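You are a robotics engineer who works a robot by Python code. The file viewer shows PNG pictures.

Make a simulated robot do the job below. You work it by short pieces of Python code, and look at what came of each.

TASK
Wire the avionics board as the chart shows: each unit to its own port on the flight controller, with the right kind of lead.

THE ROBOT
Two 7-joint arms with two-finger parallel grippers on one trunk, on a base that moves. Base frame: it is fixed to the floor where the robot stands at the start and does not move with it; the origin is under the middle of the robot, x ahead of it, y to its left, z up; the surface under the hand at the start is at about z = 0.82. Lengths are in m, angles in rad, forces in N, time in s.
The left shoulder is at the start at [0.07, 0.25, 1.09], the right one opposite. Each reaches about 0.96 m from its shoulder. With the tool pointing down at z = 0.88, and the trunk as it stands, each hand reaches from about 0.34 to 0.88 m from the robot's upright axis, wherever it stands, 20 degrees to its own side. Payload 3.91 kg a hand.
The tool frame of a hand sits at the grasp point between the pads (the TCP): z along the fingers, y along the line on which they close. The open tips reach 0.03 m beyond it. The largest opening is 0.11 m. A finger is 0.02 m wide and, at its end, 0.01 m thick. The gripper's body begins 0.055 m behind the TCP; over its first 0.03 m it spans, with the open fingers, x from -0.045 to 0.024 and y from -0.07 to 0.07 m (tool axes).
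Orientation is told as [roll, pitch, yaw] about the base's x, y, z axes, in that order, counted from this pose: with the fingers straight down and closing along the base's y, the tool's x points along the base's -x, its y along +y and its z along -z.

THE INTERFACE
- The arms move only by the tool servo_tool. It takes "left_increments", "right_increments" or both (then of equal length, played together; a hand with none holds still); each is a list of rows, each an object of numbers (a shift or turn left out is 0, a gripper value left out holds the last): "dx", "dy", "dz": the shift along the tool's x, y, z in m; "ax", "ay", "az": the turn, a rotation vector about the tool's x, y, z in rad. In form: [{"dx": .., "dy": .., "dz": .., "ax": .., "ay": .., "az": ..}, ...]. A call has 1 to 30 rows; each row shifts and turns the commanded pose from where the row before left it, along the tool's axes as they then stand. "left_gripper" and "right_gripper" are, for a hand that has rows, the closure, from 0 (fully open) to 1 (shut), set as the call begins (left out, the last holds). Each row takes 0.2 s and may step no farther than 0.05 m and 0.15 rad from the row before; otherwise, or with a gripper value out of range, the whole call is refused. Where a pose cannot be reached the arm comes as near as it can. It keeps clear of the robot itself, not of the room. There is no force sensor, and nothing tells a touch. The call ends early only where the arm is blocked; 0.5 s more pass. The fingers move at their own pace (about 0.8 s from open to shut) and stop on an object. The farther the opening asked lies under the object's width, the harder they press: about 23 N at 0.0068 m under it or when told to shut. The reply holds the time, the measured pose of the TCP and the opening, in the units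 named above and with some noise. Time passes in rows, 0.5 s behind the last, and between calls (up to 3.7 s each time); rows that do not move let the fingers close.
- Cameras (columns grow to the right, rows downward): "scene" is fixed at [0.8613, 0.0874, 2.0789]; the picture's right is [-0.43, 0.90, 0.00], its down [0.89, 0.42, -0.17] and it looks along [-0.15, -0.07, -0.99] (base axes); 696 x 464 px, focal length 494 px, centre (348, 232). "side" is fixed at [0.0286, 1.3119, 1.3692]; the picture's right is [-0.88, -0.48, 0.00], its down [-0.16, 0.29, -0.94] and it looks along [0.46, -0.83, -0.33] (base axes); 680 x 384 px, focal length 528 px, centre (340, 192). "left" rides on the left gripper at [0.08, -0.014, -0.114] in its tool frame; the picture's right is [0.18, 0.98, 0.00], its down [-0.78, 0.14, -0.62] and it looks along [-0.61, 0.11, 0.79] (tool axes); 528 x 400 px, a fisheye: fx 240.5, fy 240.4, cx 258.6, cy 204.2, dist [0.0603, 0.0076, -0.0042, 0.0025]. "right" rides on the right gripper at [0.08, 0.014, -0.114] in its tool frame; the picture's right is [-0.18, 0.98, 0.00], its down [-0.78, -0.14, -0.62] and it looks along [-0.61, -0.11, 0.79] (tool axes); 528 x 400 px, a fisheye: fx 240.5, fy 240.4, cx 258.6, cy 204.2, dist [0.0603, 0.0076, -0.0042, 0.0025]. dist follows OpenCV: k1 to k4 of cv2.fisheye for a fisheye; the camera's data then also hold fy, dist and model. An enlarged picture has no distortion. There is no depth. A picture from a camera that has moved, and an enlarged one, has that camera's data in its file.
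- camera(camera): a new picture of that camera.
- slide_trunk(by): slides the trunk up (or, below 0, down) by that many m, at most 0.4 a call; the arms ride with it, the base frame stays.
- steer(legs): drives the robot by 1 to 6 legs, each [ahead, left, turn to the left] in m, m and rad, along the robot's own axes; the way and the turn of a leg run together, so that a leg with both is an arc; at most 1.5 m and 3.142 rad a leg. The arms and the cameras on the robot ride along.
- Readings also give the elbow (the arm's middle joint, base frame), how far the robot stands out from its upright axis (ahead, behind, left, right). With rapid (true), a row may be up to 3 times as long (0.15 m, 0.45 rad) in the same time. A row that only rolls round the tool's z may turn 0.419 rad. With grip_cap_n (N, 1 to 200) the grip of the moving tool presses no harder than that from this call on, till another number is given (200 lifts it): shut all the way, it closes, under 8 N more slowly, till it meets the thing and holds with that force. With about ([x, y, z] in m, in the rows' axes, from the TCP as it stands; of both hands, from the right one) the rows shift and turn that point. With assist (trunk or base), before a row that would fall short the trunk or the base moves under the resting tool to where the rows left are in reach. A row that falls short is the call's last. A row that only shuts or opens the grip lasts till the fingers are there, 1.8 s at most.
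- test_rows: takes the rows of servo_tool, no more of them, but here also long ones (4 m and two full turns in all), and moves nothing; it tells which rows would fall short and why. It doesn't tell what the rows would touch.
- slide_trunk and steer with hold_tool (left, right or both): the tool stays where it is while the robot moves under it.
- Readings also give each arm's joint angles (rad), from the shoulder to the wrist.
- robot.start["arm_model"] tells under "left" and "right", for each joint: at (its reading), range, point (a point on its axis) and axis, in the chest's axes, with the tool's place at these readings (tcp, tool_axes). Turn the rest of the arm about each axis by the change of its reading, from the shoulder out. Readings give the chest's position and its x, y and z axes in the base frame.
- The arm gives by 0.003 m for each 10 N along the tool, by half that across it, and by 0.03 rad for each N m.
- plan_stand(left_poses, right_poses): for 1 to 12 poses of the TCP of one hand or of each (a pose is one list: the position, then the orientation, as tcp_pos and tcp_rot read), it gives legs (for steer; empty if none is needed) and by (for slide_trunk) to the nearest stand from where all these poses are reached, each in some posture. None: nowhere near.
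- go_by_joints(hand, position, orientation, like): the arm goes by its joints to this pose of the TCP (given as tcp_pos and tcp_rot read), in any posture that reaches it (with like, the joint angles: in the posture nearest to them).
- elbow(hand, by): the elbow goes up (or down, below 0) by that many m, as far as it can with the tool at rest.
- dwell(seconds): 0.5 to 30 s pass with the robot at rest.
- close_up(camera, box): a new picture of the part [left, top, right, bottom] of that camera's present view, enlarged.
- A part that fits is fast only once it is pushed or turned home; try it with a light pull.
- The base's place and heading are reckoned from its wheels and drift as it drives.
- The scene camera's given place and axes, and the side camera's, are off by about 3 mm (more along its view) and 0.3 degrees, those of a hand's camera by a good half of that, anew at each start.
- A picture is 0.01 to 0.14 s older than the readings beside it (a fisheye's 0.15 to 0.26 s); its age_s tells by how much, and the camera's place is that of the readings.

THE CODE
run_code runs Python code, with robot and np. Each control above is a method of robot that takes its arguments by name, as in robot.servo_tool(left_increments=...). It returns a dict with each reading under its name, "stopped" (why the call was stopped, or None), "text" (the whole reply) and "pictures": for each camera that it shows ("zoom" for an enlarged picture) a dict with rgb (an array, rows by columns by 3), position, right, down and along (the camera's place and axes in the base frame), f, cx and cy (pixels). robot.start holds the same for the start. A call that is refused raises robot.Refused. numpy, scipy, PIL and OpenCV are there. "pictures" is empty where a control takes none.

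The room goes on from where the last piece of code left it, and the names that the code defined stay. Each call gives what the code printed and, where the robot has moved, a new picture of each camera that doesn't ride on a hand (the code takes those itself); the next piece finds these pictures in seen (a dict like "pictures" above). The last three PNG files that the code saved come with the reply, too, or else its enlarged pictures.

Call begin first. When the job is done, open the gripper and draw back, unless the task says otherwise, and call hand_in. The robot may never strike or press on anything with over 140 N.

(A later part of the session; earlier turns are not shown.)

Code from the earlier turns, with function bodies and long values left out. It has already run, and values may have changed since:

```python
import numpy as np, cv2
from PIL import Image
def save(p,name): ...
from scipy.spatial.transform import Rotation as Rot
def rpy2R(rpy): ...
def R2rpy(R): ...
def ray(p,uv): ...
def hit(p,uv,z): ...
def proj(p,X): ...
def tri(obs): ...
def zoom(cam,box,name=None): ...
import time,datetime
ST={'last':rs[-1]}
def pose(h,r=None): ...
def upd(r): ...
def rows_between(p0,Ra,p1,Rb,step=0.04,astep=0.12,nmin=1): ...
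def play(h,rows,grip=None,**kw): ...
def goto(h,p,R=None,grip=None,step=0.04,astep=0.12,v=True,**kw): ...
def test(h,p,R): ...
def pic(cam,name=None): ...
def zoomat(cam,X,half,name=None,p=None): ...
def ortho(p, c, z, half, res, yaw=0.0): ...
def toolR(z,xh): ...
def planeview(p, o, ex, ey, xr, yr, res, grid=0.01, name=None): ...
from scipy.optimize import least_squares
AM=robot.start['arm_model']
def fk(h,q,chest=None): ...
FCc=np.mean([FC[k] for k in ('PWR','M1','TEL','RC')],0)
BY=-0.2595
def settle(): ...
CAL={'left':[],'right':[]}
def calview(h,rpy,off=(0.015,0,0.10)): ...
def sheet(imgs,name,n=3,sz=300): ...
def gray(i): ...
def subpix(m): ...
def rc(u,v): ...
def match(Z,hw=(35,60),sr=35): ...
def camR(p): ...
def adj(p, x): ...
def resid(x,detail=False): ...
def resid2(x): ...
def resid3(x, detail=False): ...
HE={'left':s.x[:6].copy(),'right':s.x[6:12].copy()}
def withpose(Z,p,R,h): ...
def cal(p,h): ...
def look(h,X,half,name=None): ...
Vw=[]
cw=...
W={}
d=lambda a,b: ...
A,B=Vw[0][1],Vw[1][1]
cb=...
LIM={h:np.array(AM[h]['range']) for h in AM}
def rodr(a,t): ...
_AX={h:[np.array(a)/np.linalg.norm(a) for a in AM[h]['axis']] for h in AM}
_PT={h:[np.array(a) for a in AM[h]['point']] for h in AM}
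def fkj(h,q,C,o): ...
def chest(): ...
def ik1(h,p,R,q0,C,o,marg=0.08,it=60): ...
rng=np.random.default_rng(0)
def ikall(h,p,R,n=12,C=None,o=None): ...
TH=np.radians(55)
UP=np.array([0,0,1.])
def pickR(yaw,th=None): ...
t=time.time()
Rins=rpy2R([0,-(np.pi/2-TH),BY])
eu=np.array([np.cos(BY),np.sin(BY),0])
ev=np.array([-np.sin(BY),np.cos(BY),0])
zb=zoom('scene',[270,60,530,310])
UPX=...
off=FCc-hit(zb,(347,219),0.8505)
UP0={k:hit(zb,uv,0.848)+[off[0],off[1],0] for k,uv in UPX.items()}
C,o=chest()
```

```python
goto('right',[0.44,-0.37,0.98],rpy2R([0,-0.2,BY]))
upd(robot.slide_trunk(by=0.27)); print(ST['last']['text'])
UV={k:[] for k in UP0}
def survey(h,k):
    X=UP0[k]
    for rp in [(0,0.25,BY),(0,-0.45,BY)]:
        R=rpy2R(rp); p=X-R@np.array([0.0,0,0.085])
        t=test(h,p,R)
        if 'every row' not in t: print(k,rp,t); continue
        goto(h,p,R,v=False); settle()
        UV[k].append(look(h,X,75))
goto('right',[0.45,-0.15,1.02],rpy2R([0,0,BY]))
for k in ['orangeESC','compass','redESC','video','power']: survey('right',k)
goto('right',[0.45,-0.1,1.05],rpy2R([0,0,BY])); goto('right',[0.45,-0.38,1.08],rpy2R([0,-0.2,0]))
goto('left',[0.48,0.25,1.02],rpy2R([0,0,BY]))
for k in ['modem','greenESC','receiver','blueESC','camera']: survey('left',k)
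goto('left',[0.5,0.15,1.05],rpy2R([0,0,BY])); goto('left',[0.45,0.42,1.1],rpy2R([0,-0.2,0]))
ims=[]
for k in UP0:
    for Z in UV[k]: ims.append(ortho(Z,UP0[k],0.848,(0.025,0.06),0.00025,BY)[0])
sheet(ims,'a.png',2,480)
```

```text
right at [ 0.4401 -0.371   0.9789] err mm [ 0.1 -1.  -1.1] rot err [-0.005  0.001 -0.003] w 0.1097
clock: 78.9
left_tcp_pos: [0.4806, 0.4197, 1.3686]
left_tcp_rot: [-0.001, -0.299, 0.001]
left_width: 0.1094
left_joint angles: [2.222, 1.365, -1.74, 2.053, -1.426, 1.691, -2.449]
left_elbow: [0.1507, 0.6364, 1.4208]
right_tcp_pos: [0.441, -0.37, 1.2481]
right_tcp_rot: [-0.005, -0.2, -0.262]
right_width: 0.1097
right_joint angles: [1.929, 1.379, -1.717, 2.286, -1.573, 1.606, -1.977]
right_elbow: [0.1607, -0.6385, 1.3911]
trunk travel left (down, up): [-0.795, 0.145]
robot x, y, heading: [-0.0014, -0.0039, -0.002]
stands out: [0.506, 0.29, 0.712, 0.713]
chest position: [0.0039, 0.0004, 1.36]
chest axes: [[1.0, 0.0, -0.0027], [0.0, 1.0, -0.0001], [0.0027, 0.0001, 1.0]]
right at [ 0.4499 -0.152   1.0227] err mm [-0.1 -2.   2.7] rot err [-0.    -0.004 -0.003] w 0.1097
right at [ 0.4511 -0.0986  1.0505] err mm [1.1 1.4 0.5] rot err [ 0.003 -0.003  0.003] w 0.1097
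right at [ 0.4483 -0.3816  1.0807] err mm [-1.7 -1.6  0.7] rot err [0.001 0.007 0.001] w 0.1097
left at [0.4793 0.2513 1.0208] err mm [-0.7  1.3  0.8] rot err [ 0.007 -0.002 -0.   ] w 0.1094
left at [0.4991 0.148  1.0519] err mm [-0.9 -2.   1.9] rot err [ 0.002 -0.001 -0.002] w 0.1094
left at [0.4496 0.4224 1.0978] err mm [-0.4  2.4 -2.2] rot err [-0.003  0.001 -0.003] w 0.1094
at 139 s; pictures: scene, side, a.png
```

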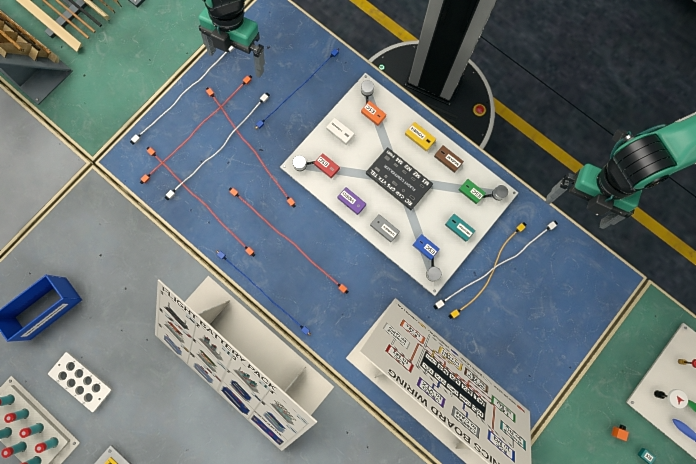

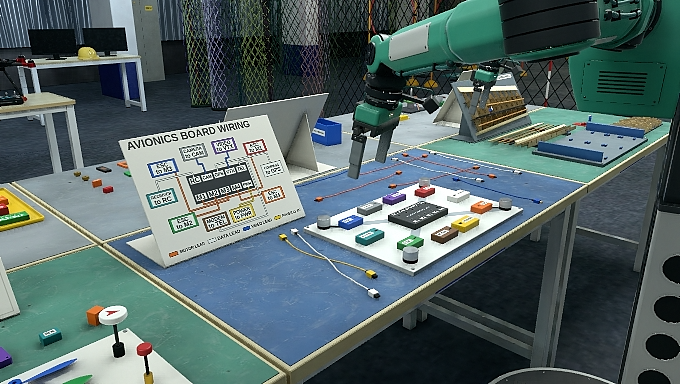

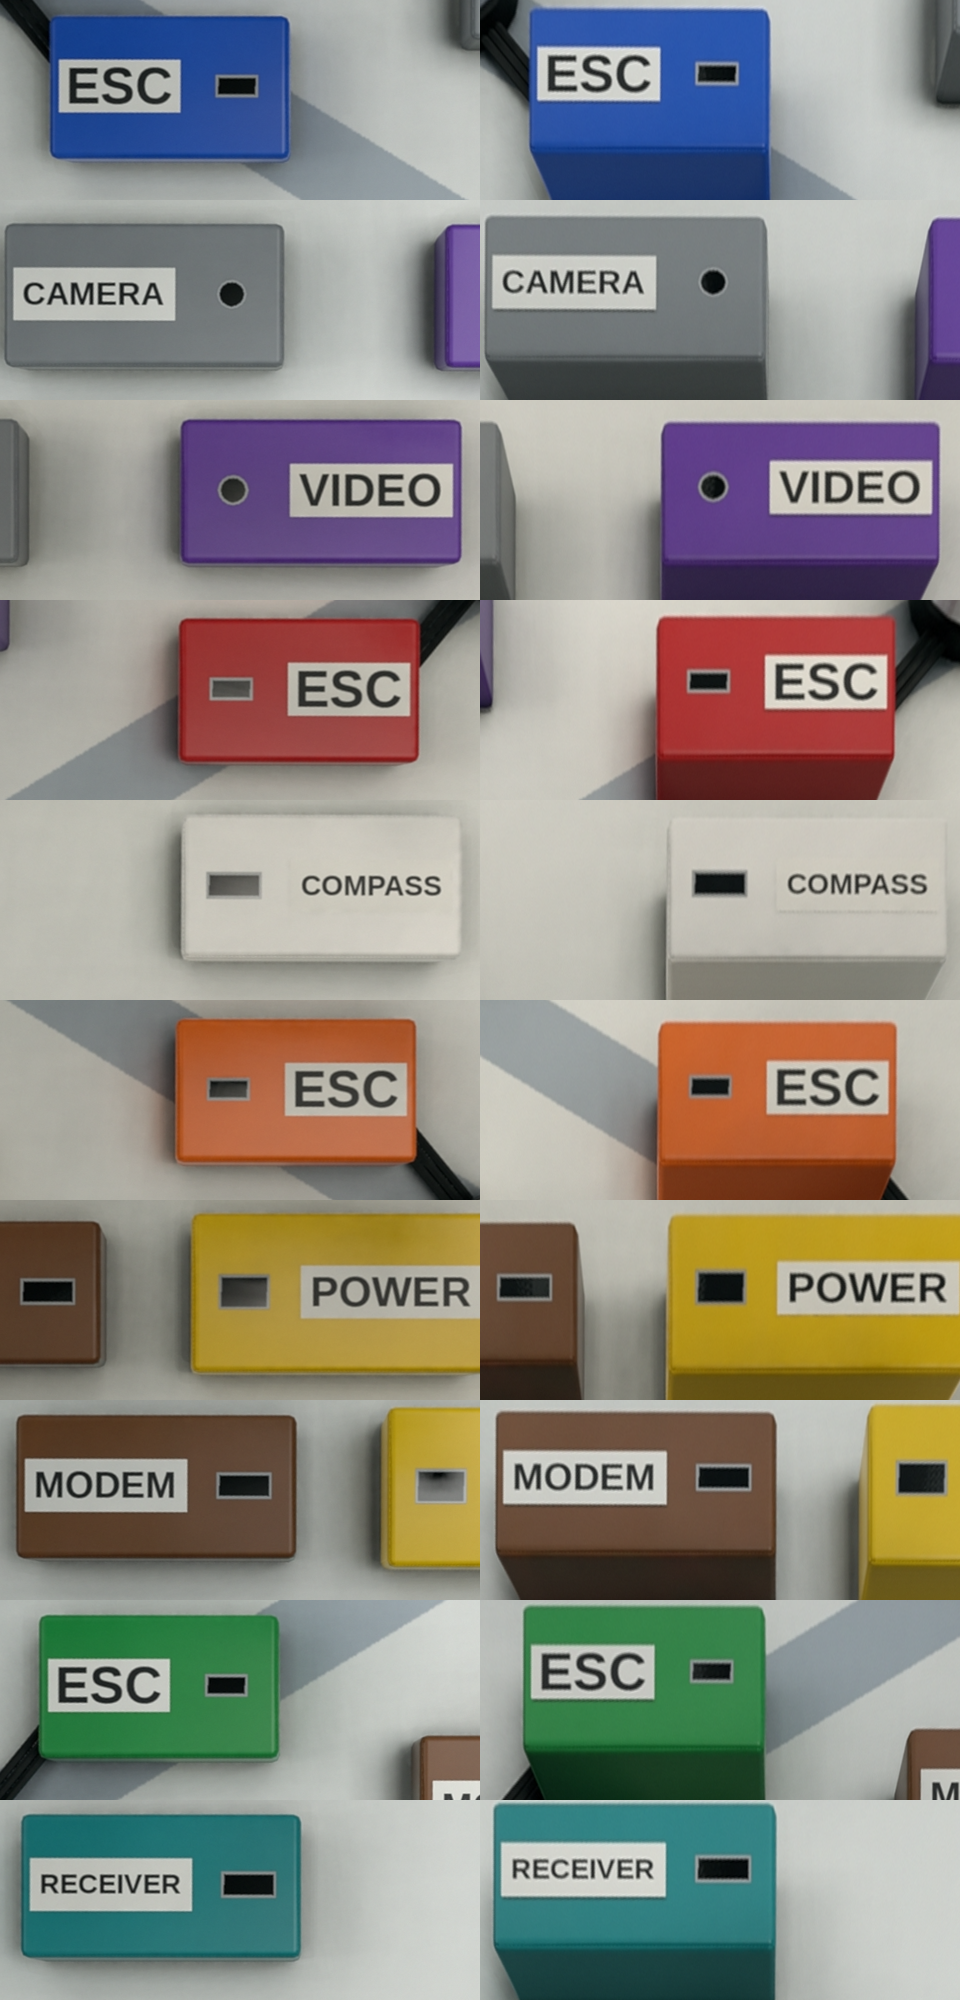

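```python
px={'blueESC':[(236.5,86),(716.5,73.5)],'camera':[(231.5,294),(713,282)],'video':[(233,490),(713,487)],'redESC':[(231,689),(708.5,681)],'compass':[(234,885),(719.5,883)],'orangeESC':[(228,1089),(710,1086.5)],'power':[(244,1291.5),(720.5,1287.5)],'modem':[(243.5,1485.5),(723.5,1477.5)],'greenESC':[(226,1685.5),(711.5,1671.5)],'receiver':[(248.5,1884.5),(723,1868.5)]}
PORT={}
for i,k in enumerate(UP0):
    obs=[]
    for j,Z in enumerate(UV[k]):
        back=ortho(Z,UP0[k],0.848,(0.025,0.06),0.00025,BY)[1]
        obs.append((Z,proj(Z,back(px[k][j][0]-480*j,px[k][j][1]-200*i))))
    X,e=tri(obs); PORT[k]=X; print(k,X,np.round([(X-FCc)@eu,(X-FCc)@ev],4),e)
FCc=np.array([0.4779,0.0559,0.8506])
for k,(u,v) in dict(RC=(1,2),CAM=(1,1),GPS=(1,0),VTX=(1,-1),TEL=(1,-2),M1=(-1,2),M2=(-1,1),M3=(-1,0),M4=(-1,-1),PWR=(-1,-2)).items():
    PORT[k]=FCc+eu*u*0.02+ev*v*0.029
import pickle
S=pic('scene'); z=zoom('scene',[110,30,370,340],'a.png')
```

```text
blueESC [0.6068 0.174  0.8511] [0.0944 0.1476] [array([-0.1,  0.1]), array([0.1, 0.1])]
camera [0.606  0.0548 0.851 ] [0.1242 0.0322] [array([-1. , -0.1]), array([1.1, 0.2])]
video [ 0.5905 -0.0078  0.8488] [ 0.1252 -0.0323] [array([-0., -0.]), array([-0.1,  0. ])]
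redESC [ 0.5317 -0.1118  0.85  ] [ 0.0951 -0.1479] [array([ 1.2, -0.1]), array([-1.2,  0.3])]
compass [ 0.4336 -0.1177  0.8486] [ 0.0019 -0.1788] [array([-2.4,  0.2]), array([ 2.3, -0.4])]
orangeESC [ 0.3487 -0.0631  0.8486] [-0.0942 -0.1478] [array([-0.8,  0.1]), array([ 0.8, -0.2])]
power [0.3558 0.082  0.849 ] [-0.1246 -0.0057] [array([ 1.6, -0.2]), array([-1.6,  0.3])]
modem [0.3683 0.1291 0.8501] [-0.1245  0.043 ] [array([-0.1,  0. ]), array([0.1, 0.1])]
greenESC [0.4237 0.2228 0.8515] [-0.0951  0.1478] [array([-2.7, -0.4]), array([2.5, 0.5])]
receiver [0.5233 0.2274 0.8518] [-0.      0.1778] [array([2.4, 0.4]), array([-2.3, -0.5])]
at 139 s; pictures: a.png
```

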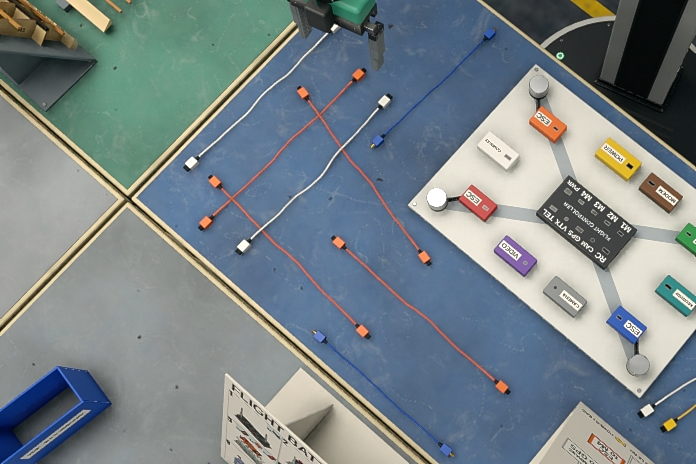

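```python
from scipy.spatial import ConvexHull
from scipy.ndimage import map_coordinates, gaussian_filter
import itertools
for k,(u,v) in dict(blueESC=(0.095,0.148),camera=(0.125,0.032),video=(0.125,-0.032),redESC=(0.095,-0.148),compass=(0,-0.178),orangeESC=(-0.095,-0.148),power=(-0.125,-0.006),modem=(-0.125,0.043),greenESC=(-0.095,0.148),receiver=(0,0.178)).items():
    PORT[k]=FCc+eu*u+ev*v-[0,0,0.0005]
# plug frame: x toward the nose, y across the width, z through the thickness; origin at the centre of the body's front face
DIM={'white':dict(L=.018,W=.014,H=.009,nl=.008,nw=.011,nh=.004),'orange':dict(L=.018,W=.014,H=.009,nl=.008,nw=.008,nh=.003),
     'yellow':dict(L=.018,W=.014,H=.011,nl=.008,nw=.010,nh=.006),'blue':dict(L=.018,W=.014,H=.009,nl=.008,nw=.0048,nh=.0048)}
def parts(kind,D=None):
    D=D or DIM[kind]; L,W,H,nl,nw,nh=[D[k] for k in ('L','W','H','nl','nw','nh')]; r=0.0008; body=[]
    for sx,sy,sz in itertools.product((-1,1),repeat=3):
        c=np.array([-L/2+sx*(L/2-r),sy*(W/2-r),sz*(H/2-r)])
        for d in [(1,0,0),(0,1,0),(0,0,1),(.707,.707,0),(.707,0,.707),(0,.707,.707)]: body.append(c+r*np.array(d)*[sx,sy,sz])
    an=np.linspace(0,2*np.pi,16,endpoint=False); ring=lambda a,rr:[(a,rr*np.cos(t),rr*np.sin(t)) for t in an]
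    ch=0.0008
    if kind=='blue': nose=ring(0,nw/2)+ring(nl-ch,nw/2)+ring(nl,nw/2-ch)
    else: nose=[(a,sy*(nw/2-i),sz*(nh/2-i)) for a,i in ((0,0),(nl-ch,0),(nl,ch)) for sy in(-1,1) for sz in (-1,1)]
    boot=ring(-L,0.0036)+ring(-L-0.008,0.0022)
    return [np.array(body),np.array(nose,float),np.array(boot)]
def blocked(P,c,eq,eps=1e-4):
    # does the segment from P to c pass through the convex solid eq (shrunk by eps)?
    d=c-P; a=P@eq[:,:3].T+eq[:,3]+eps; b=d@eq[:,:3].T
    with np.errstate(divide='ignore',invalid='ignore'): t=-a/b
    t0=np.where(b<0,t,-np.inf).max(1); t1=np.where(b>0,t,np.inf).min(1)
    return (np.maximum(t0,0)<np.minimum(t1,1))
def samples(Z,V,occ=(),ds=5,use=(0,1,2)):
    # V: list of world vertex arrays; returns (part,i,j,t) samples on visible outlines and image normals
    eqs=[ConvexHull(v).equations for v in V]; c=np.array(Z['position']); out=[];N=[]
    H,W=Z['rgb'].shape[:2]
    for k,v in enumerate(V):
        if k not in use: continue
        uv=proj(Z,v); hv=ConvexHull(uv).vertices
        for i,j in zip(hv,np.roll(hv,-1)):
            e=uv[j]-uv[i]; l=np.linalg.norm(e)
            if l<ds*1.2: continue
            n=int(l/ds); t=(np.arange(n)+0.5)/n; P=v[i]+t[:,None]*(v[j]-v[i]); q=proj(Z,P)
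            ok=(q[:,0]>5)&(q[:,1]>5)&(q[:,0]<W-5)&(q[:,1]<H-5)
            for m,eq in enumerate(eqs):
                if m!=k: ok&=~blocked(P,c,eq)
            for eq in occ: ok&=~blocked(P,c,eq,0)
            for tt in t[ok]: out.append((k,i,j,tt)); N.append([e[1]/l,-e[0]/l])
    return np.array(out),np.array(N)
def spts(V,s):
    off=np.cumsum([0]+[len(v) for v in V]); A=np.vstack(V); k=s[:,0].astype(int)
    a=A[off[k]+s[:,1].astype(int)]; b=A[off[k]+s[:,2].astype(int)]; return a+s[:,3:4]*(b-a)
def feat(Z):
    if '_f' not in Z: Z['_f']=gaussian_filter(np.sqrt(Z['rgb'].astype(np.float32)+4),(0.8,0.8,0))
    return Z['_f']
def profile(Z,q,N,k):
    f=feat(Z); t=np.arange(-k-1,k+1.01,0.5); X=q[:,None,:]+t[None,:,None]*N[:,None,:]
    pr=np.stack([map_coordinates(f[...,c],[X[...,1],X[...,0]],order=1,mode='nearest') for c in range(3)],-1)
    g=np.linalg.norm(pr[:,4:]-pr[:,:-4],axis=-1); return t[2:-2],g
def edges(Z,q,N,k):
    t,g=profile(Z,q,N,k); gw=g*np.exp(-0.5*(t/k)**2); i=np.clip(gw.argmax(1),1,len(t)-2); r=np.arange(len(q))
    a,b,c=g[r,i-1],g[r,i],g[r,i+1]; d=np.clip(0.5*(a-c)/np.minimum(a-2*b+c,-1e-6),-1,1)
    return t[i]+0.5*d,np.clip(b/2.0,0,1)
def fitmodel(views,model,x0,sig,ks=(10,6,4,3,3),use=(0,1,2)):
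    # views: list of (Z,occluders); model(x,i)-> list of world vertex arrays for view i
    x=np.array(x0,float); x0=x.copy(); sig=np.array(sig,float)
    for k in ks:
        dat=[]
        for i,(Z,occ) in enumerate(views):
            V=model(x,i); s,N=samples(Z,V,occ,use=use); q=proj(Z,spts(V,s)); d,w=edges(Z,q,N,k); w=w*np.where(s[:,0]==2,0.3,1)
            dat.append((s,N,q+d[:,None]*N,w))
        def ee(x): return [((proj(views[i][0],spts(model(x,i),s))-m)*N).sum(1) for i,(s,N,m,w) in enumerate(dat)]
        W=np.concatenate([d[3] for d in dat]); c=max(1.0,k/4)
        def f(y):
            e=np.concatenate(ee(x0+y*sig)); return np.r_[W*np.sign(e)*c*np.sqrt(np.log1p((e/c)**2))/1.5,y]
        y=least_squares(f,(x-x0)/sig,diff_step=None,max_nfev=15,method='lm').x; x=x0+y*sig
    e=np.concatenate(ee(x)); return x,dict(n=len(e),inl=round(float(np.mean((np.abs(e)<1.5)&(W>0.25))),2),med=round(float(np.median(np.abs(e))),2))
def draw(Z,V,occ=(),img=None,col=(0,255,0)):
    img=Z['rgb'].copy() if img is None else img; s,N=samples(Z,V,occ,ds=4)
    if len(s):
        for q in proj(Z,spts(V,s)): cv2.circle(img,(int(round(q[0]*16)),int(round(q[1]*16))),12,col,-1,cv2.LINE_AA,4)
    return img
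def place(P,R,p): return [v@R.T+p for v in P]
def Rz(a): return Rot.from_euler('z',a).as_matrix()
keys=('L','W','H','nl','nw','nh')
def fitdims(kind,Zs,p0,yaw0):
    def model(x,i):
        D=dict(zip(keys,x[4:10])); 
        if kind=='blue': D['nh']=D['nw']
        return place(parts(kind,D),Rz(x[3]),x[:3]+(1 if i==0 else -1)*x[10]*np.array(Zs[0]['right']))
    x0=np.r_[p0,yaw0,[DIM[kind][k] for k in keys],0]
    x,inf=fitmodel([(Z,()) for Z in Zs],model,x0,[.003]*3+[.1]+[.002]*6+[.002],ks=(14,10,6,4,3))
    print(kind,x[:4],np.round(x[4:]*1000,2),inf)
    return np.hstack([draw(Z,model(x,i)) for i,Z in enumerate(Zs)])
t=time.time()
Image.fromarray(fitdims('white',[Vw[0][0],Vw[1][0]],[0.4143,-0.3646,0.8265],np.radians(165))).save('a.png')
Image.fromarray(fitdims('blue',[Vw[0][1],Vw[1][1]],[0.5025,-0.3466,0.826],np.radians(-17.5))).save('b.png')
print(time.time()-t)
```

```text
white [ 0.4141 -0.3647  0.8268  2.8853] [17.89 13.83  9.3   7.85 10.57  3.8   0.59] {'n': 375, 'inl': 0.92, 'med': 0.39}
blue [ 0.5025 -0.3462  0.8252 -0.3243] [16.27 12.65 11.59  8.61  1.9   4.8   0.86] {'n': 276, 'inl': 0.55, 'med': 0.97}
3.7746174335479736
at 139 s; pictures: a.png, b.png
```

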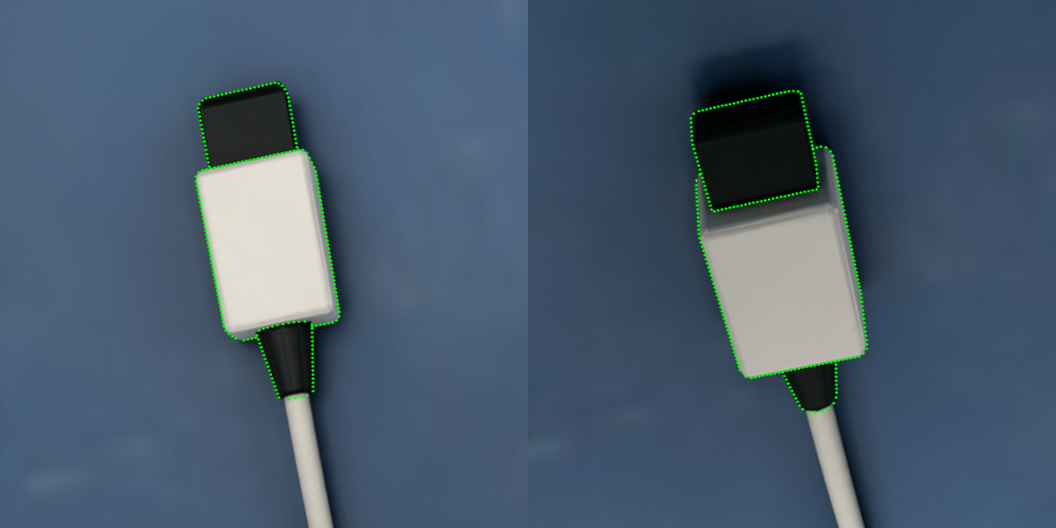

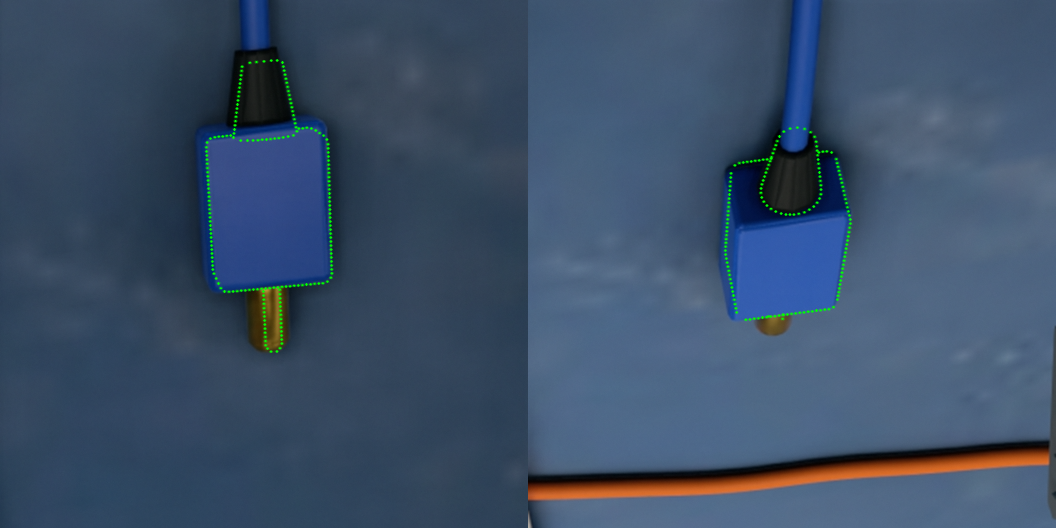

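```python
def coarse(Z,V,occ=(),rng_px=40,use=(0,1,2)):
    # best image shift of the outline by gradient score
    s,N=samples(Z,V,occ,ds=4,use=use); q=proj(Z,spts(V,s)); f=gaussian_filter(feat(Z),(0.8,0.8,0))
    gy,gx=np.gradient(f,axis=(0,1)); H,W=f.shape[:2]
    sh=np.arange(-rng_px,rng_px+1,1); sc=np.zeros((len(sh),len(sh)))
    qi=np.round(q).astype(int)
    for (x,y),n in zip(qi,N):
        ys=np.clip(y+sh,0,H-1); xs=np.clip(x+sh,0,W-1)
        g=np.linalg.norm(gx[np.ix_(ys,xs)]*n[0]+gy[np.ix_(ys,xs)]*n[1],axis=-1); sc+=np.minimum(g,0.6)
    i,j=np.unravel_index(sc.argmax(),sc.shape); return np.array([sh[j],sh[i]]),sc.max()/len(q)
def fitdims(kind,Zs,p0,yaw0):
    obs=[]
    for Z in Zs:
        sh,sc=coarse(Z,place(parts(kind),Rz(yaw0),np.array(p0))); obs.append((Z,proj(Z,p0)+sh))
    p1,_=tri(obs); offs=[]
    for Z,uv in obs:
        o,d=ray(Z,uv); offs.append(o+d*((p1-o)@d)-p1)
    def model(x,i):
        D=dict(zip(keys,x[4:10])); 
        if kind=='blue': D['nh']=D['nw']
        return place(parts(kind,D),Rz(x[3]),x[:3]+offs[i]+(1 if i==0 else -1)*x[10]*np.array(Zs[0]['right']))
    x0=np.r_[p1,yaw0,[DIM[kind][k] for k in keys],0]
    x,inf=fitmodel([(Z,()) for Z in Zs],model,x0,[.001]*3+[.1]+[.0005,.0005,.001,.0005,.001,.001]+[.001],ks=(6,5,4,3,3))
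    print(kind,x[:4],np.round(x[4:]*1000,2),inf)
    return np.hstack([draw(Z,model(x,i)) for i,Z in enumerate(Zs)])
Image.fromarray(fitdims('blue',[Vw[0][1],Vw[1][1]],[0.5025,-0.3466,0.826],np.radians(-17.5))).save('a.png')
S=pic('scene'); zs=zoom('scene',[110,30,370,340])
def scenept(Z,uv,z=0.826): return hit(Z,uv,z)+[-0.0068,0.001,0]
a=scenept(zs,(424,257)); b=scenept(zs,(410,236)); yaw=np.arctan2(*(a-b)[1::-1]); print(a,np.degrees(yaw))
Vo=[]
goto('right',[0.62,-0.2,1.0],rpy2R([0,0,BY]))
for rp in [(0,0.25,BY),(0,-0.5,BY)]:
    R=rpy2R(rp); goto('right',a-R@np.array([0,0,0.085]),R); settle(); Vo.append(look('right',a,34))
sheet([v['rgb'] for v in Vo],'b.png',2,528)
```

```text
blue [ 0.5026 -0.3468  0.8257 -0.32  ] [17.8  13.8  10.25  7.88  4.73  4.8   0.  ] {'n': 292, 'inl': 0.83, 'med': 0.45}
[ 0.6498 -0.1739  0.826 ] 59.26917852543862
right at [ 0.619  -0.2007  1.0007] err mm [-1.  -0.7  0.7] rot err [-0.001 -0.004 -0.001] w 0.1097
right at [ 0.6731 -0.1781  0.908 ] err mm [ 3.   1.2 -0.4] rot err [ 0.004 -0.    -0.   ] w 0.1097
right at [ 0.6099 -0.1641  0.9011] err mm [-0.5 -0.6  0.5] rot err [-0.007 -0.    -0.   ] w 0.1097
at 146 s; pictures: scene, side, a.png, b.png
```

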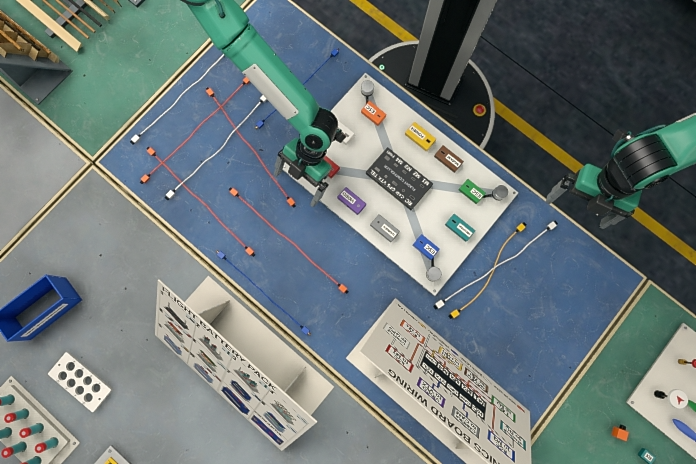

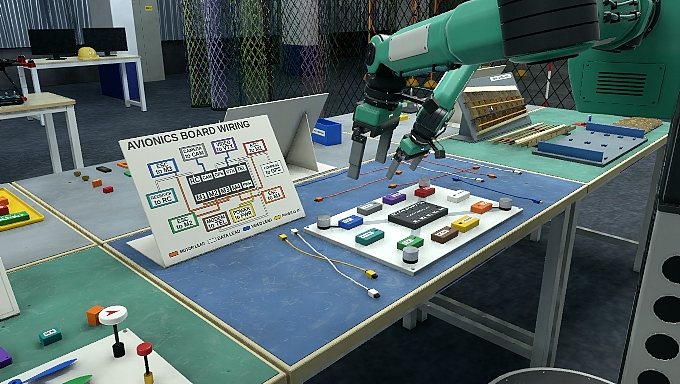

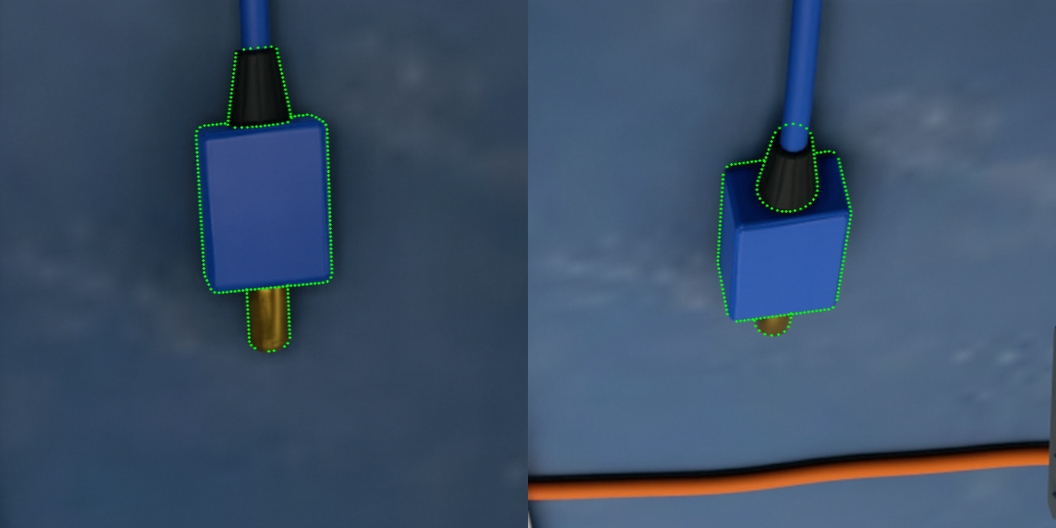

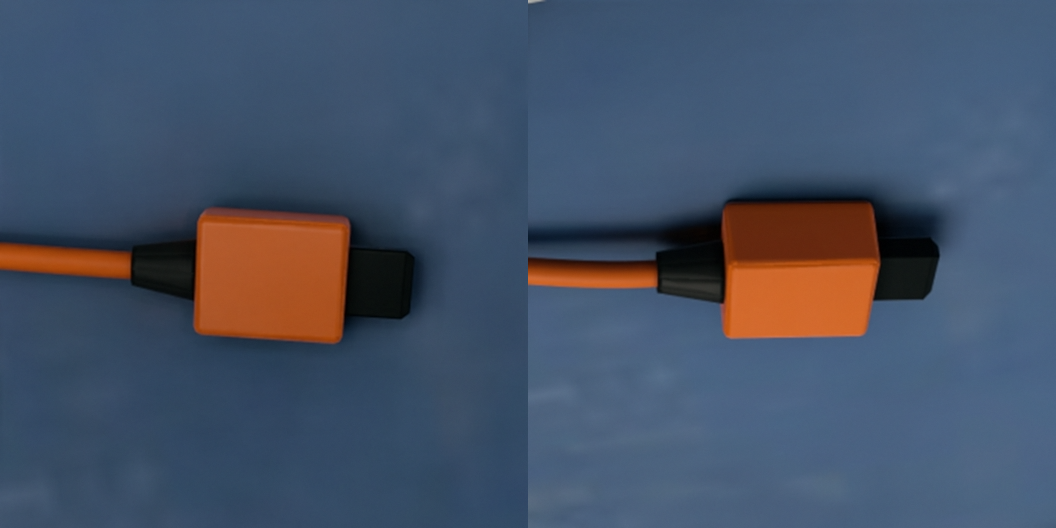

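```python
Image.fromarray(fitdims('orange',Vo,a+0.009*np.array([np.cos(yaw),np.sin(yaw),0]),yaw)).save('a.png')
def grip(h,w,**kw):
    return upd(robot.servo_tool(**{h+'_increments':[{}],h+'_gripper':float(np.clip(1-w/0.11,0,1))},**kw))
NOM={}
for h in CAL:
    T=[];Q=[]
    for c in CAL[h]:
        p,R=pose(h,c['r']); T.append(R.T@(np.array(c['Z']['position'])-p)); Q.append(R.T@camR(c['Z']))
    NOM[h]=(np.mean(T,0),Rot.from_matrix(np.array(Q)).mean().as_matrix())
print(NOM)
def intool(Z,h,CT=None):
    t,Q=(CT or NOM)[h]; q=dict(Z); q['position']=t; q['right'],q['down'],q['along']=Q.T; return q
FV={'right':[],'left':[]}
def fingerviews(h):
    for w in (0.10,0.06,0.016):
        grip(h,w); r=settle(); L=intool(pic(h),h); wm=r[h+'_width']
        for sgn in ((-1,1) if w>0.03 else (0,)):
            Z=intool(zoomat(h,np.array([0.005,sgn*(wm/2+0.005),0.018]),40,None,L),h); FV[h].append((Z,wm,sgn))
goto('right',[0.66,-0.3,0.92],rpy2R([0,0.0,BY]))
fingerviews('right')
def fingers(w,F=None):
    F=F or FG; out=[]
    for s in (-1,1):
        v=[];r=F['r']
        for y in (w/2+F['k'],w/2+F['t']):
            ins=0 if y<w/2+0.005 else 0.001
            for sx in (-1,1):
                v+=[(sx*(F['hw']-ins),s*y,0.003)]+[(sx*(F['hw']-ins-r+r*np.cos(t)),s*y,F['z']-ins-r+r*np.sin(t)) for t in (0,.52,1.05,1.571)]
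        out.append(np.array(v))
    for s in (-1,1):
        out.append(np.array([(sx*F['hw'],s*y,z) for sx in(-1,1) for y in (w/2+F['k'],w/2+0.0135) for z in (-0.045,0.0031)]))
    return out
FG=dict(hw=0.0105,t=0.0095,k=0.0,z=0.030,r=0.002)
sheet([draw(Z,fingers(w)) for Z,w,s in FV['right']],'b.png',3,440); print([w for Z,w,s in FV['right']])
```

```text
orange [ 0.6544 -0.1653  0.8259  1.0766] [17.96 13.92  9.69  7.89  7.66  2.87  0.05] {'n': 333, 'inl': 0.94, 'med': 0.31}
{'left': (array([ 0.0797, -0.0138, -0.1142]), array([[ 0.178 , -0.7755, -0.6058],
       [ 0.984 ,  0.1403,  0.1095],
       [ 0.0001, -0.6156,  0.7881]])), 'right': (array([ 0.0779,  0.0152, -0.113 ]), array([[-0.1781, -0.776 , -0.6051],
       [ 0.984 , -0.1408, -0.1091],
       [-0.0005, -0.6148,  0.7887]]))}
right at [ 0.6576 -0.3018  0.9195] err mm [-2.4 -1.8 -0.5] rot err [ 0.011 -0.001 -0.004] w 0.1097
[0.1001, 0.1001, 0.06, 0.06, 0.0161]
at 151 s; pictures: scene, side, a.png, b.png
```

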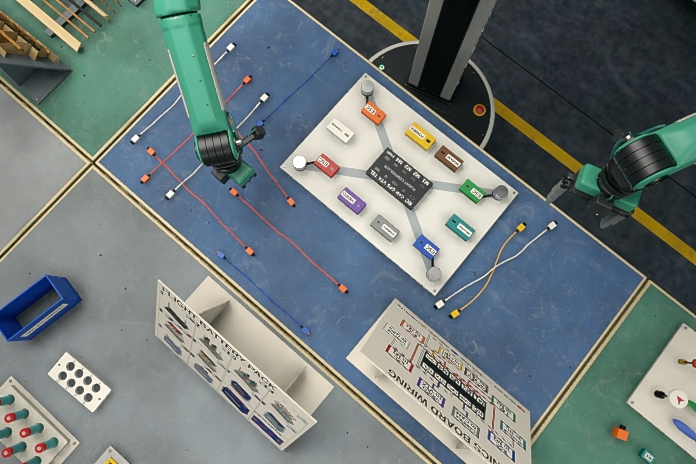

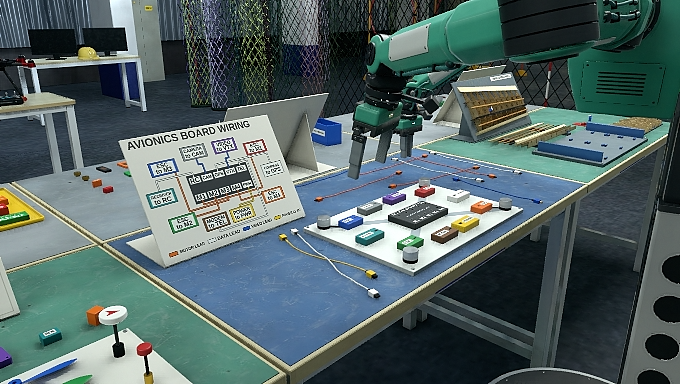

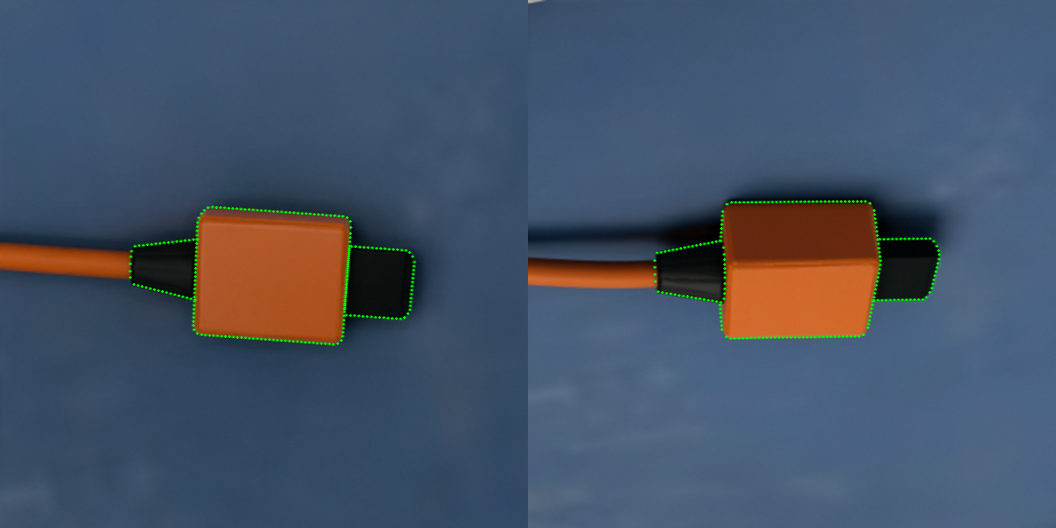

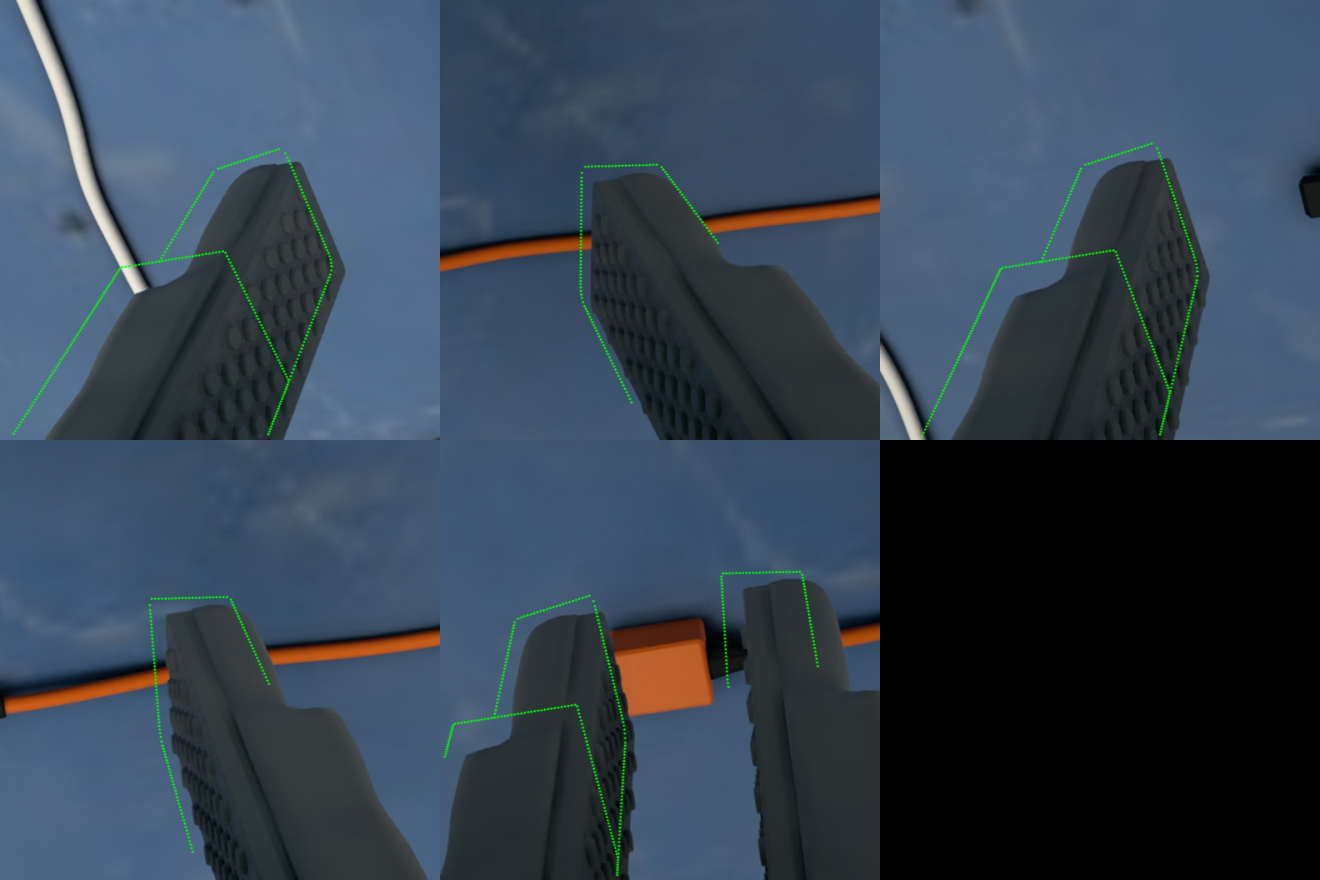

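```python
DIM['white'].update(H=.0097,nw=.0107,nh=.0038); DIM['orange'].update(H=.0097,nw=.0077,nh=.0029); DIM['blue'].update(H=.0100,nw=.0048,nh=.0048)
def solvefing(h,obs):
    def f(x,show=False):
        out=[]
        for i,s,sx,uv in obs:
            Z,w,_=FV[h][i]; q=adj(Z,x[:6]); out.append((proj(q,[sx*x[7],s*(w/2+x[6]),0.0297])-np.array(uv)*1.2)/1.2)
        if show: print(np.round(out,1).tolist())
        return np.r_[np.concatenate(out),x[:3]/0.003,(x[3:6]-HE[h][3:])/0.002,(x[6]-0.0005)/0.0007,(x[7]-0.01)/0.0005]
    x=least_squares(f,np.r_[np.zeros(6),0.0005,0.01],x_scale=0.001).x; f(x,True)
    q=adj(FV[h][0][0],x[:6]); print(h,x,q['position'],'HE gave',adj(FV[h][0][0],HE[h])['position']); return q['position'],camR(q)
CT={}
CT['right']=solvefing('right',[(0,-1,1,(299,162)),(2,-1,1,(289,158)),(4,-1,1,(163,173)),(0,-1,-1,(345,271)),(2,-1,-1,(329,277)),(1,1,1,(154,183)),(3,1,1,(167,174)),(4,1,1,(304,148)),(1,1,-1,(151,303))])
sheet([draw(intool(Z,'right',CT),fingers(w)) for Z,w,s in FV['right']],'a.png',3,440)
goto('left',[0.58,0.48,0.93],rpy2R([0,0,BY]))
fingerviews('left')
sheet([draw(Z,fingers(w)) for Z,w,s in FV['left']],'b.png',3,440); print([w for Z,w,s in FV['left']])
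```

```text
[[0.3, -0.1], [0.1, 0.2], [-0.5, -0.8], [0.1, -0.2], [-0.2, -0.1], [0.0, -0.8], [-0.6, 0.6], [-0.2, 0.8], [1.0, 0.3]]
right [-0.0021 -0.0006 -0.0038  0.0023  0.0006 -0.0001  0.0009  0.0096] [ 0.0811  0.0137 -0.1156] HE gave [ 0.08    0.0145 -0.1155]
left at [0.5837 0.4795 0.9332] err mm [ 3.7 -0.5  3.2] rot err [0.001 0.005 0.001] w 0.1094
[0.0994, 0.0994, 0.0595, 0.0595, 0.0159]
at 156 s; pictures: scene, side, a.png, b.png
```

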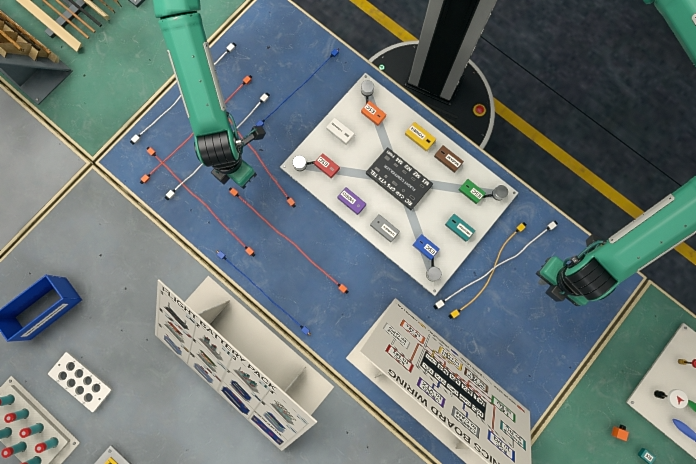

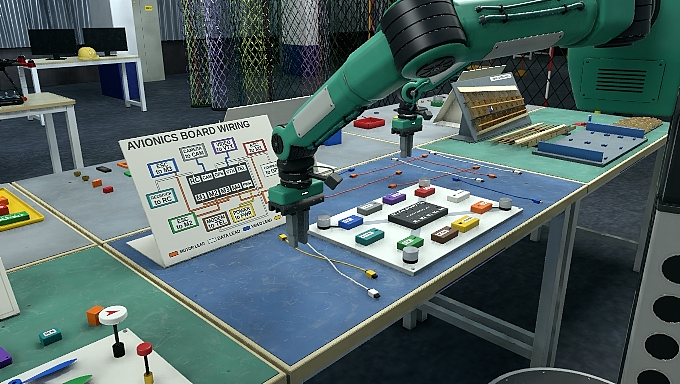

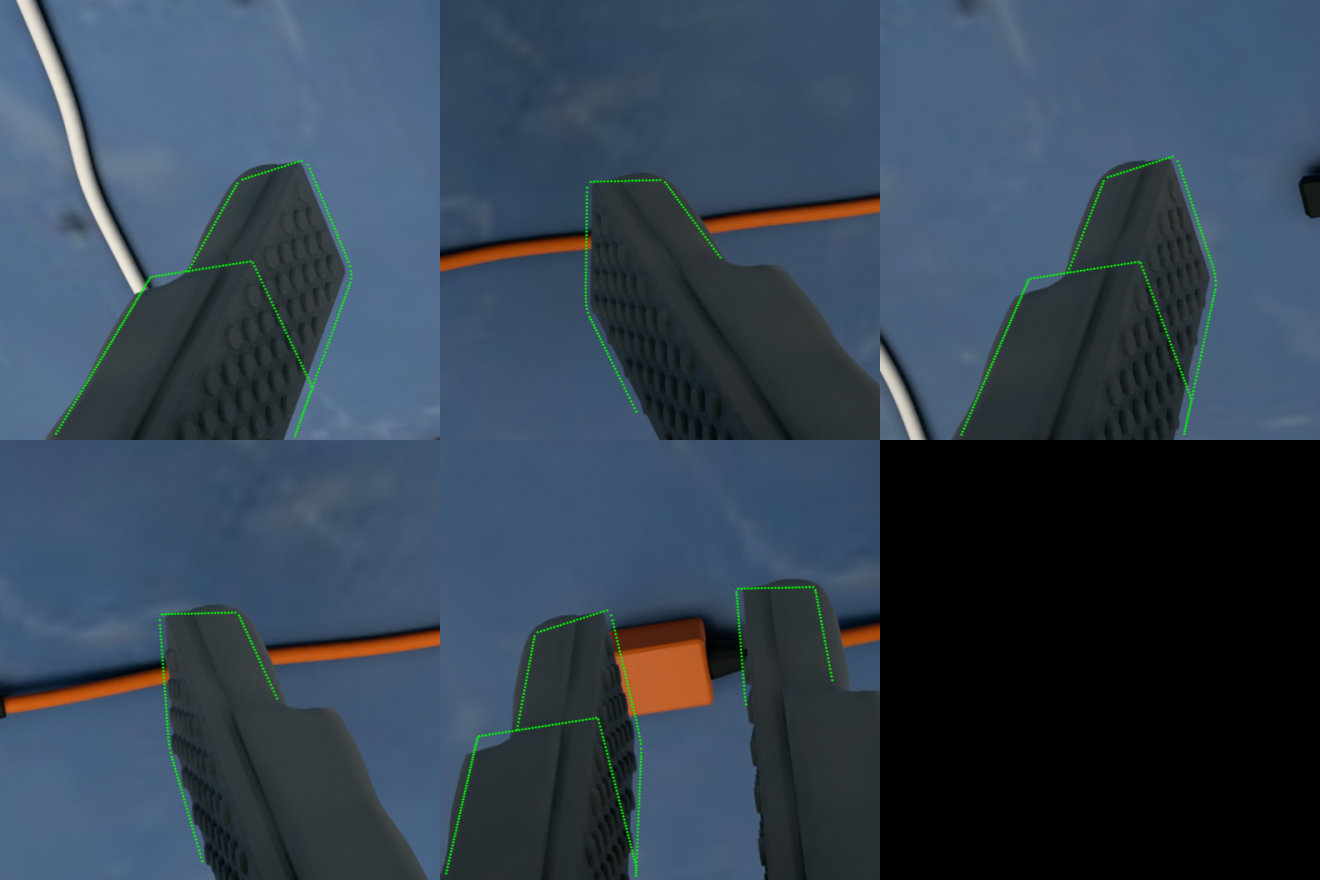

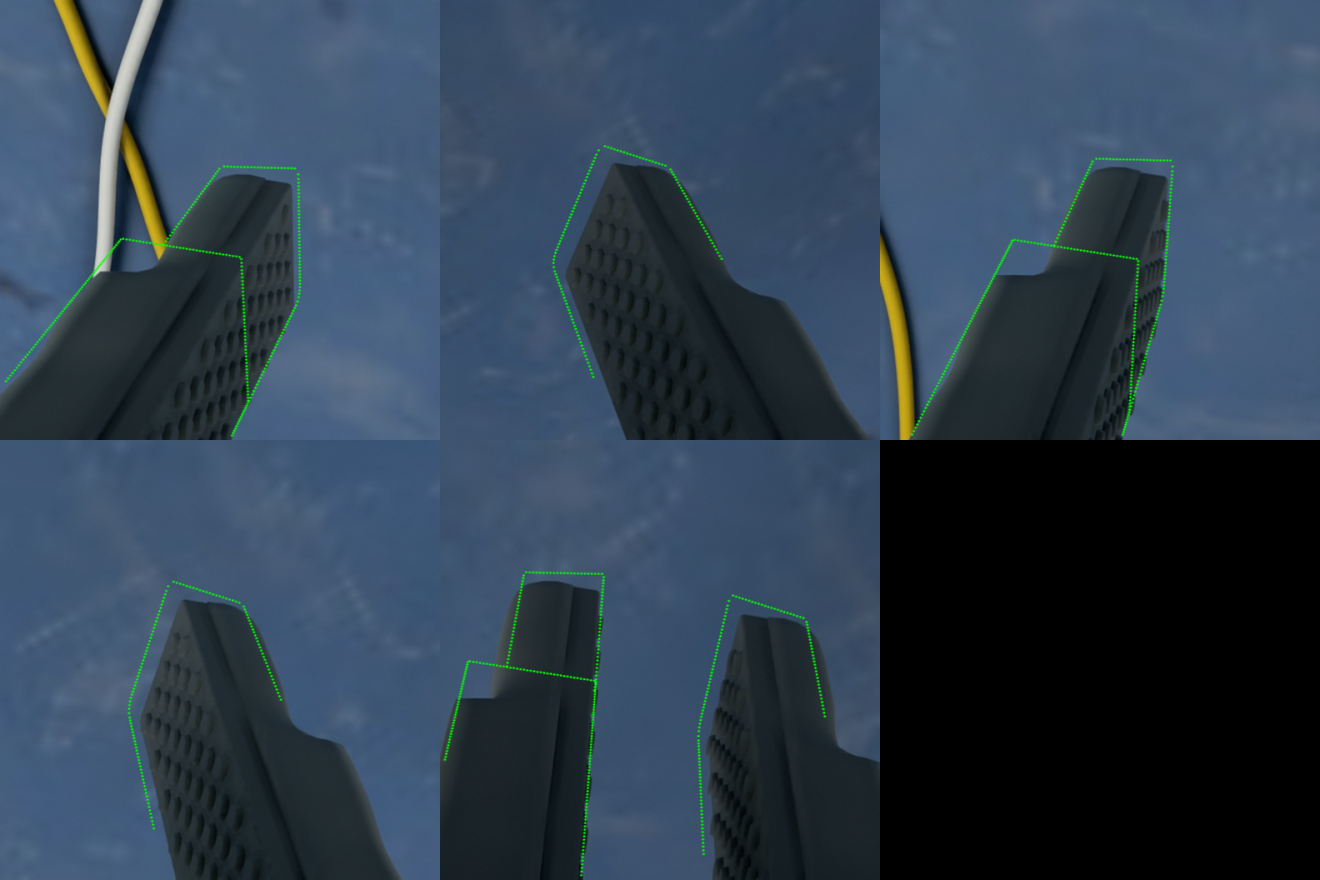

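```python
CT['left']=solvefing('left',[(0,-1,1,(291,184)),(2,-1,1,(286,177)),(4,-1,1,(160,151)),(1,1,1,(174,163)),(3,1,1,(184,160)),(4,1,1,(302,175)),(1,1,-1,(126,276)),(3,1,-1,(141,284))])
FG=dict(hw=0.0105,t=0.0110,k=0.0003,z=0.0305,r=0.001)
goto('left',[0.5,0.45,1.08],rpy2R([0,-0.2,BY]),grip=0.5)
# plug pose in the tool frame for the wanted grasp
def graspT(kind,th=None,clear=0.0005,front=0.001):
    th=TH if th is None else th
    R=pickR(0,th)   # tool axes in the plug frame
    c1=R@np.array([-0.0105,0,0.030]); c2=R@np.array([0.0105,0,0.030])
    t=np.array([-front-c2[0],0,-DIM[kind]['H']/2+clear-c1[2]])   # TCP in the plug frame
    return R,t
print(graspT('blue'))
def joints(h): return np.array(ST['last'][h+'_joint angles'])
def best(h,p,R,n=16):
    o_=ikall(h,p,R,n)
    for m,q,pts in o_[:4]: print(round(m,2),np.round(q,2),'elbow',np.round(pts[3],2))
    return o_
P=np.array([0.5026,-0.3468,0.8257]); yaw=-0.32
Rg,tg=graspT('blue'); Rt=Rz(yaw)@Rg; pt=P+Rz(yaw)@tg
print(pt,R2rpy(Rt),joints('right'))
best('right',pt+[0,0,0.04],Rt); print('insert'); best('right',PORT['video']+[0,0,0.05]-0.02*eu,Rins);
```

```text
[[-0.4, 0.1], [0.9, 0.3], [-0.6, 0.4], [0.7, -0.1], [-0.7, -0.3], [0.3, -0.3], [-0.2, 0.7], [0.0, -0.7]]
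left [-0.0002 -0.0028  0.0017 -0.0015 -0.0022  0.0005  0.0009  0.0098] [ 0.0808 -0.0142 -0.1111] HE gave [ 0.0801 -0.0131 -0.1117]
left at [0.499  0.4493 1.0799] err mm [-1.  -0.7 -0.1] rot err [ 0.004 -0.002  0.003] w 0.0546
(array([[ 0.5736,  0.    ,  0.8192],
       [ 0.    , -1.    ,  0.    ],
       [ 0.8192,  0.    , -0.5736]]), array([-0.0316,  0.    ,  0.0213]))
[ 0.4726 -0.3369  0.847 ] [0.     0.9599 2.8216] [ 1.447  0.642 -2.073  1.29  -1.496  0.983 -2.231]
0.51 [ 0.41  1.02 -1.34  2.   -0.36 -1.23 -1.29] elbow [ 0.17 -0.58  1.16]
0.51 [ 0.47  1.03 -1.41  2.   -0.36 -1.24 -1.26] elbow [ 0.18 -0.58  1.17]
0.51 [ 0.57  1.03 -1.53  2.   -0.34 -1.26 -1.2 ] elbow [ 0.19 -0.58  1.18]
0.51 [-0.16  0.75 -0.55  2.   -0.43 -1.04 -1.78] elbow [ 0.04 -0.51  1.07]
insert
0.61 [ 1.17  0.2  -1.91  1.58  0.53 -1.37  1.97] elbow [ 0.43 -0.31  1.21]
0.6 [ 1.2   0.2  -1.95  1.58  0.55 -1.35  2.  ] elbow [ 0.44 -0.31  1.21]
0.59 [ 1.07  0.23 -1.78  1.58  0.45 -1.42  1.87] elbow [ 0.41 -0.32  1.17]
0.53 [ 0.93  0.25 -1.61  1.58  0.33 -1.48  1.74] elbow [ 0.39 -0.33  1.13]
at 158 s; pictures: scene, side
```

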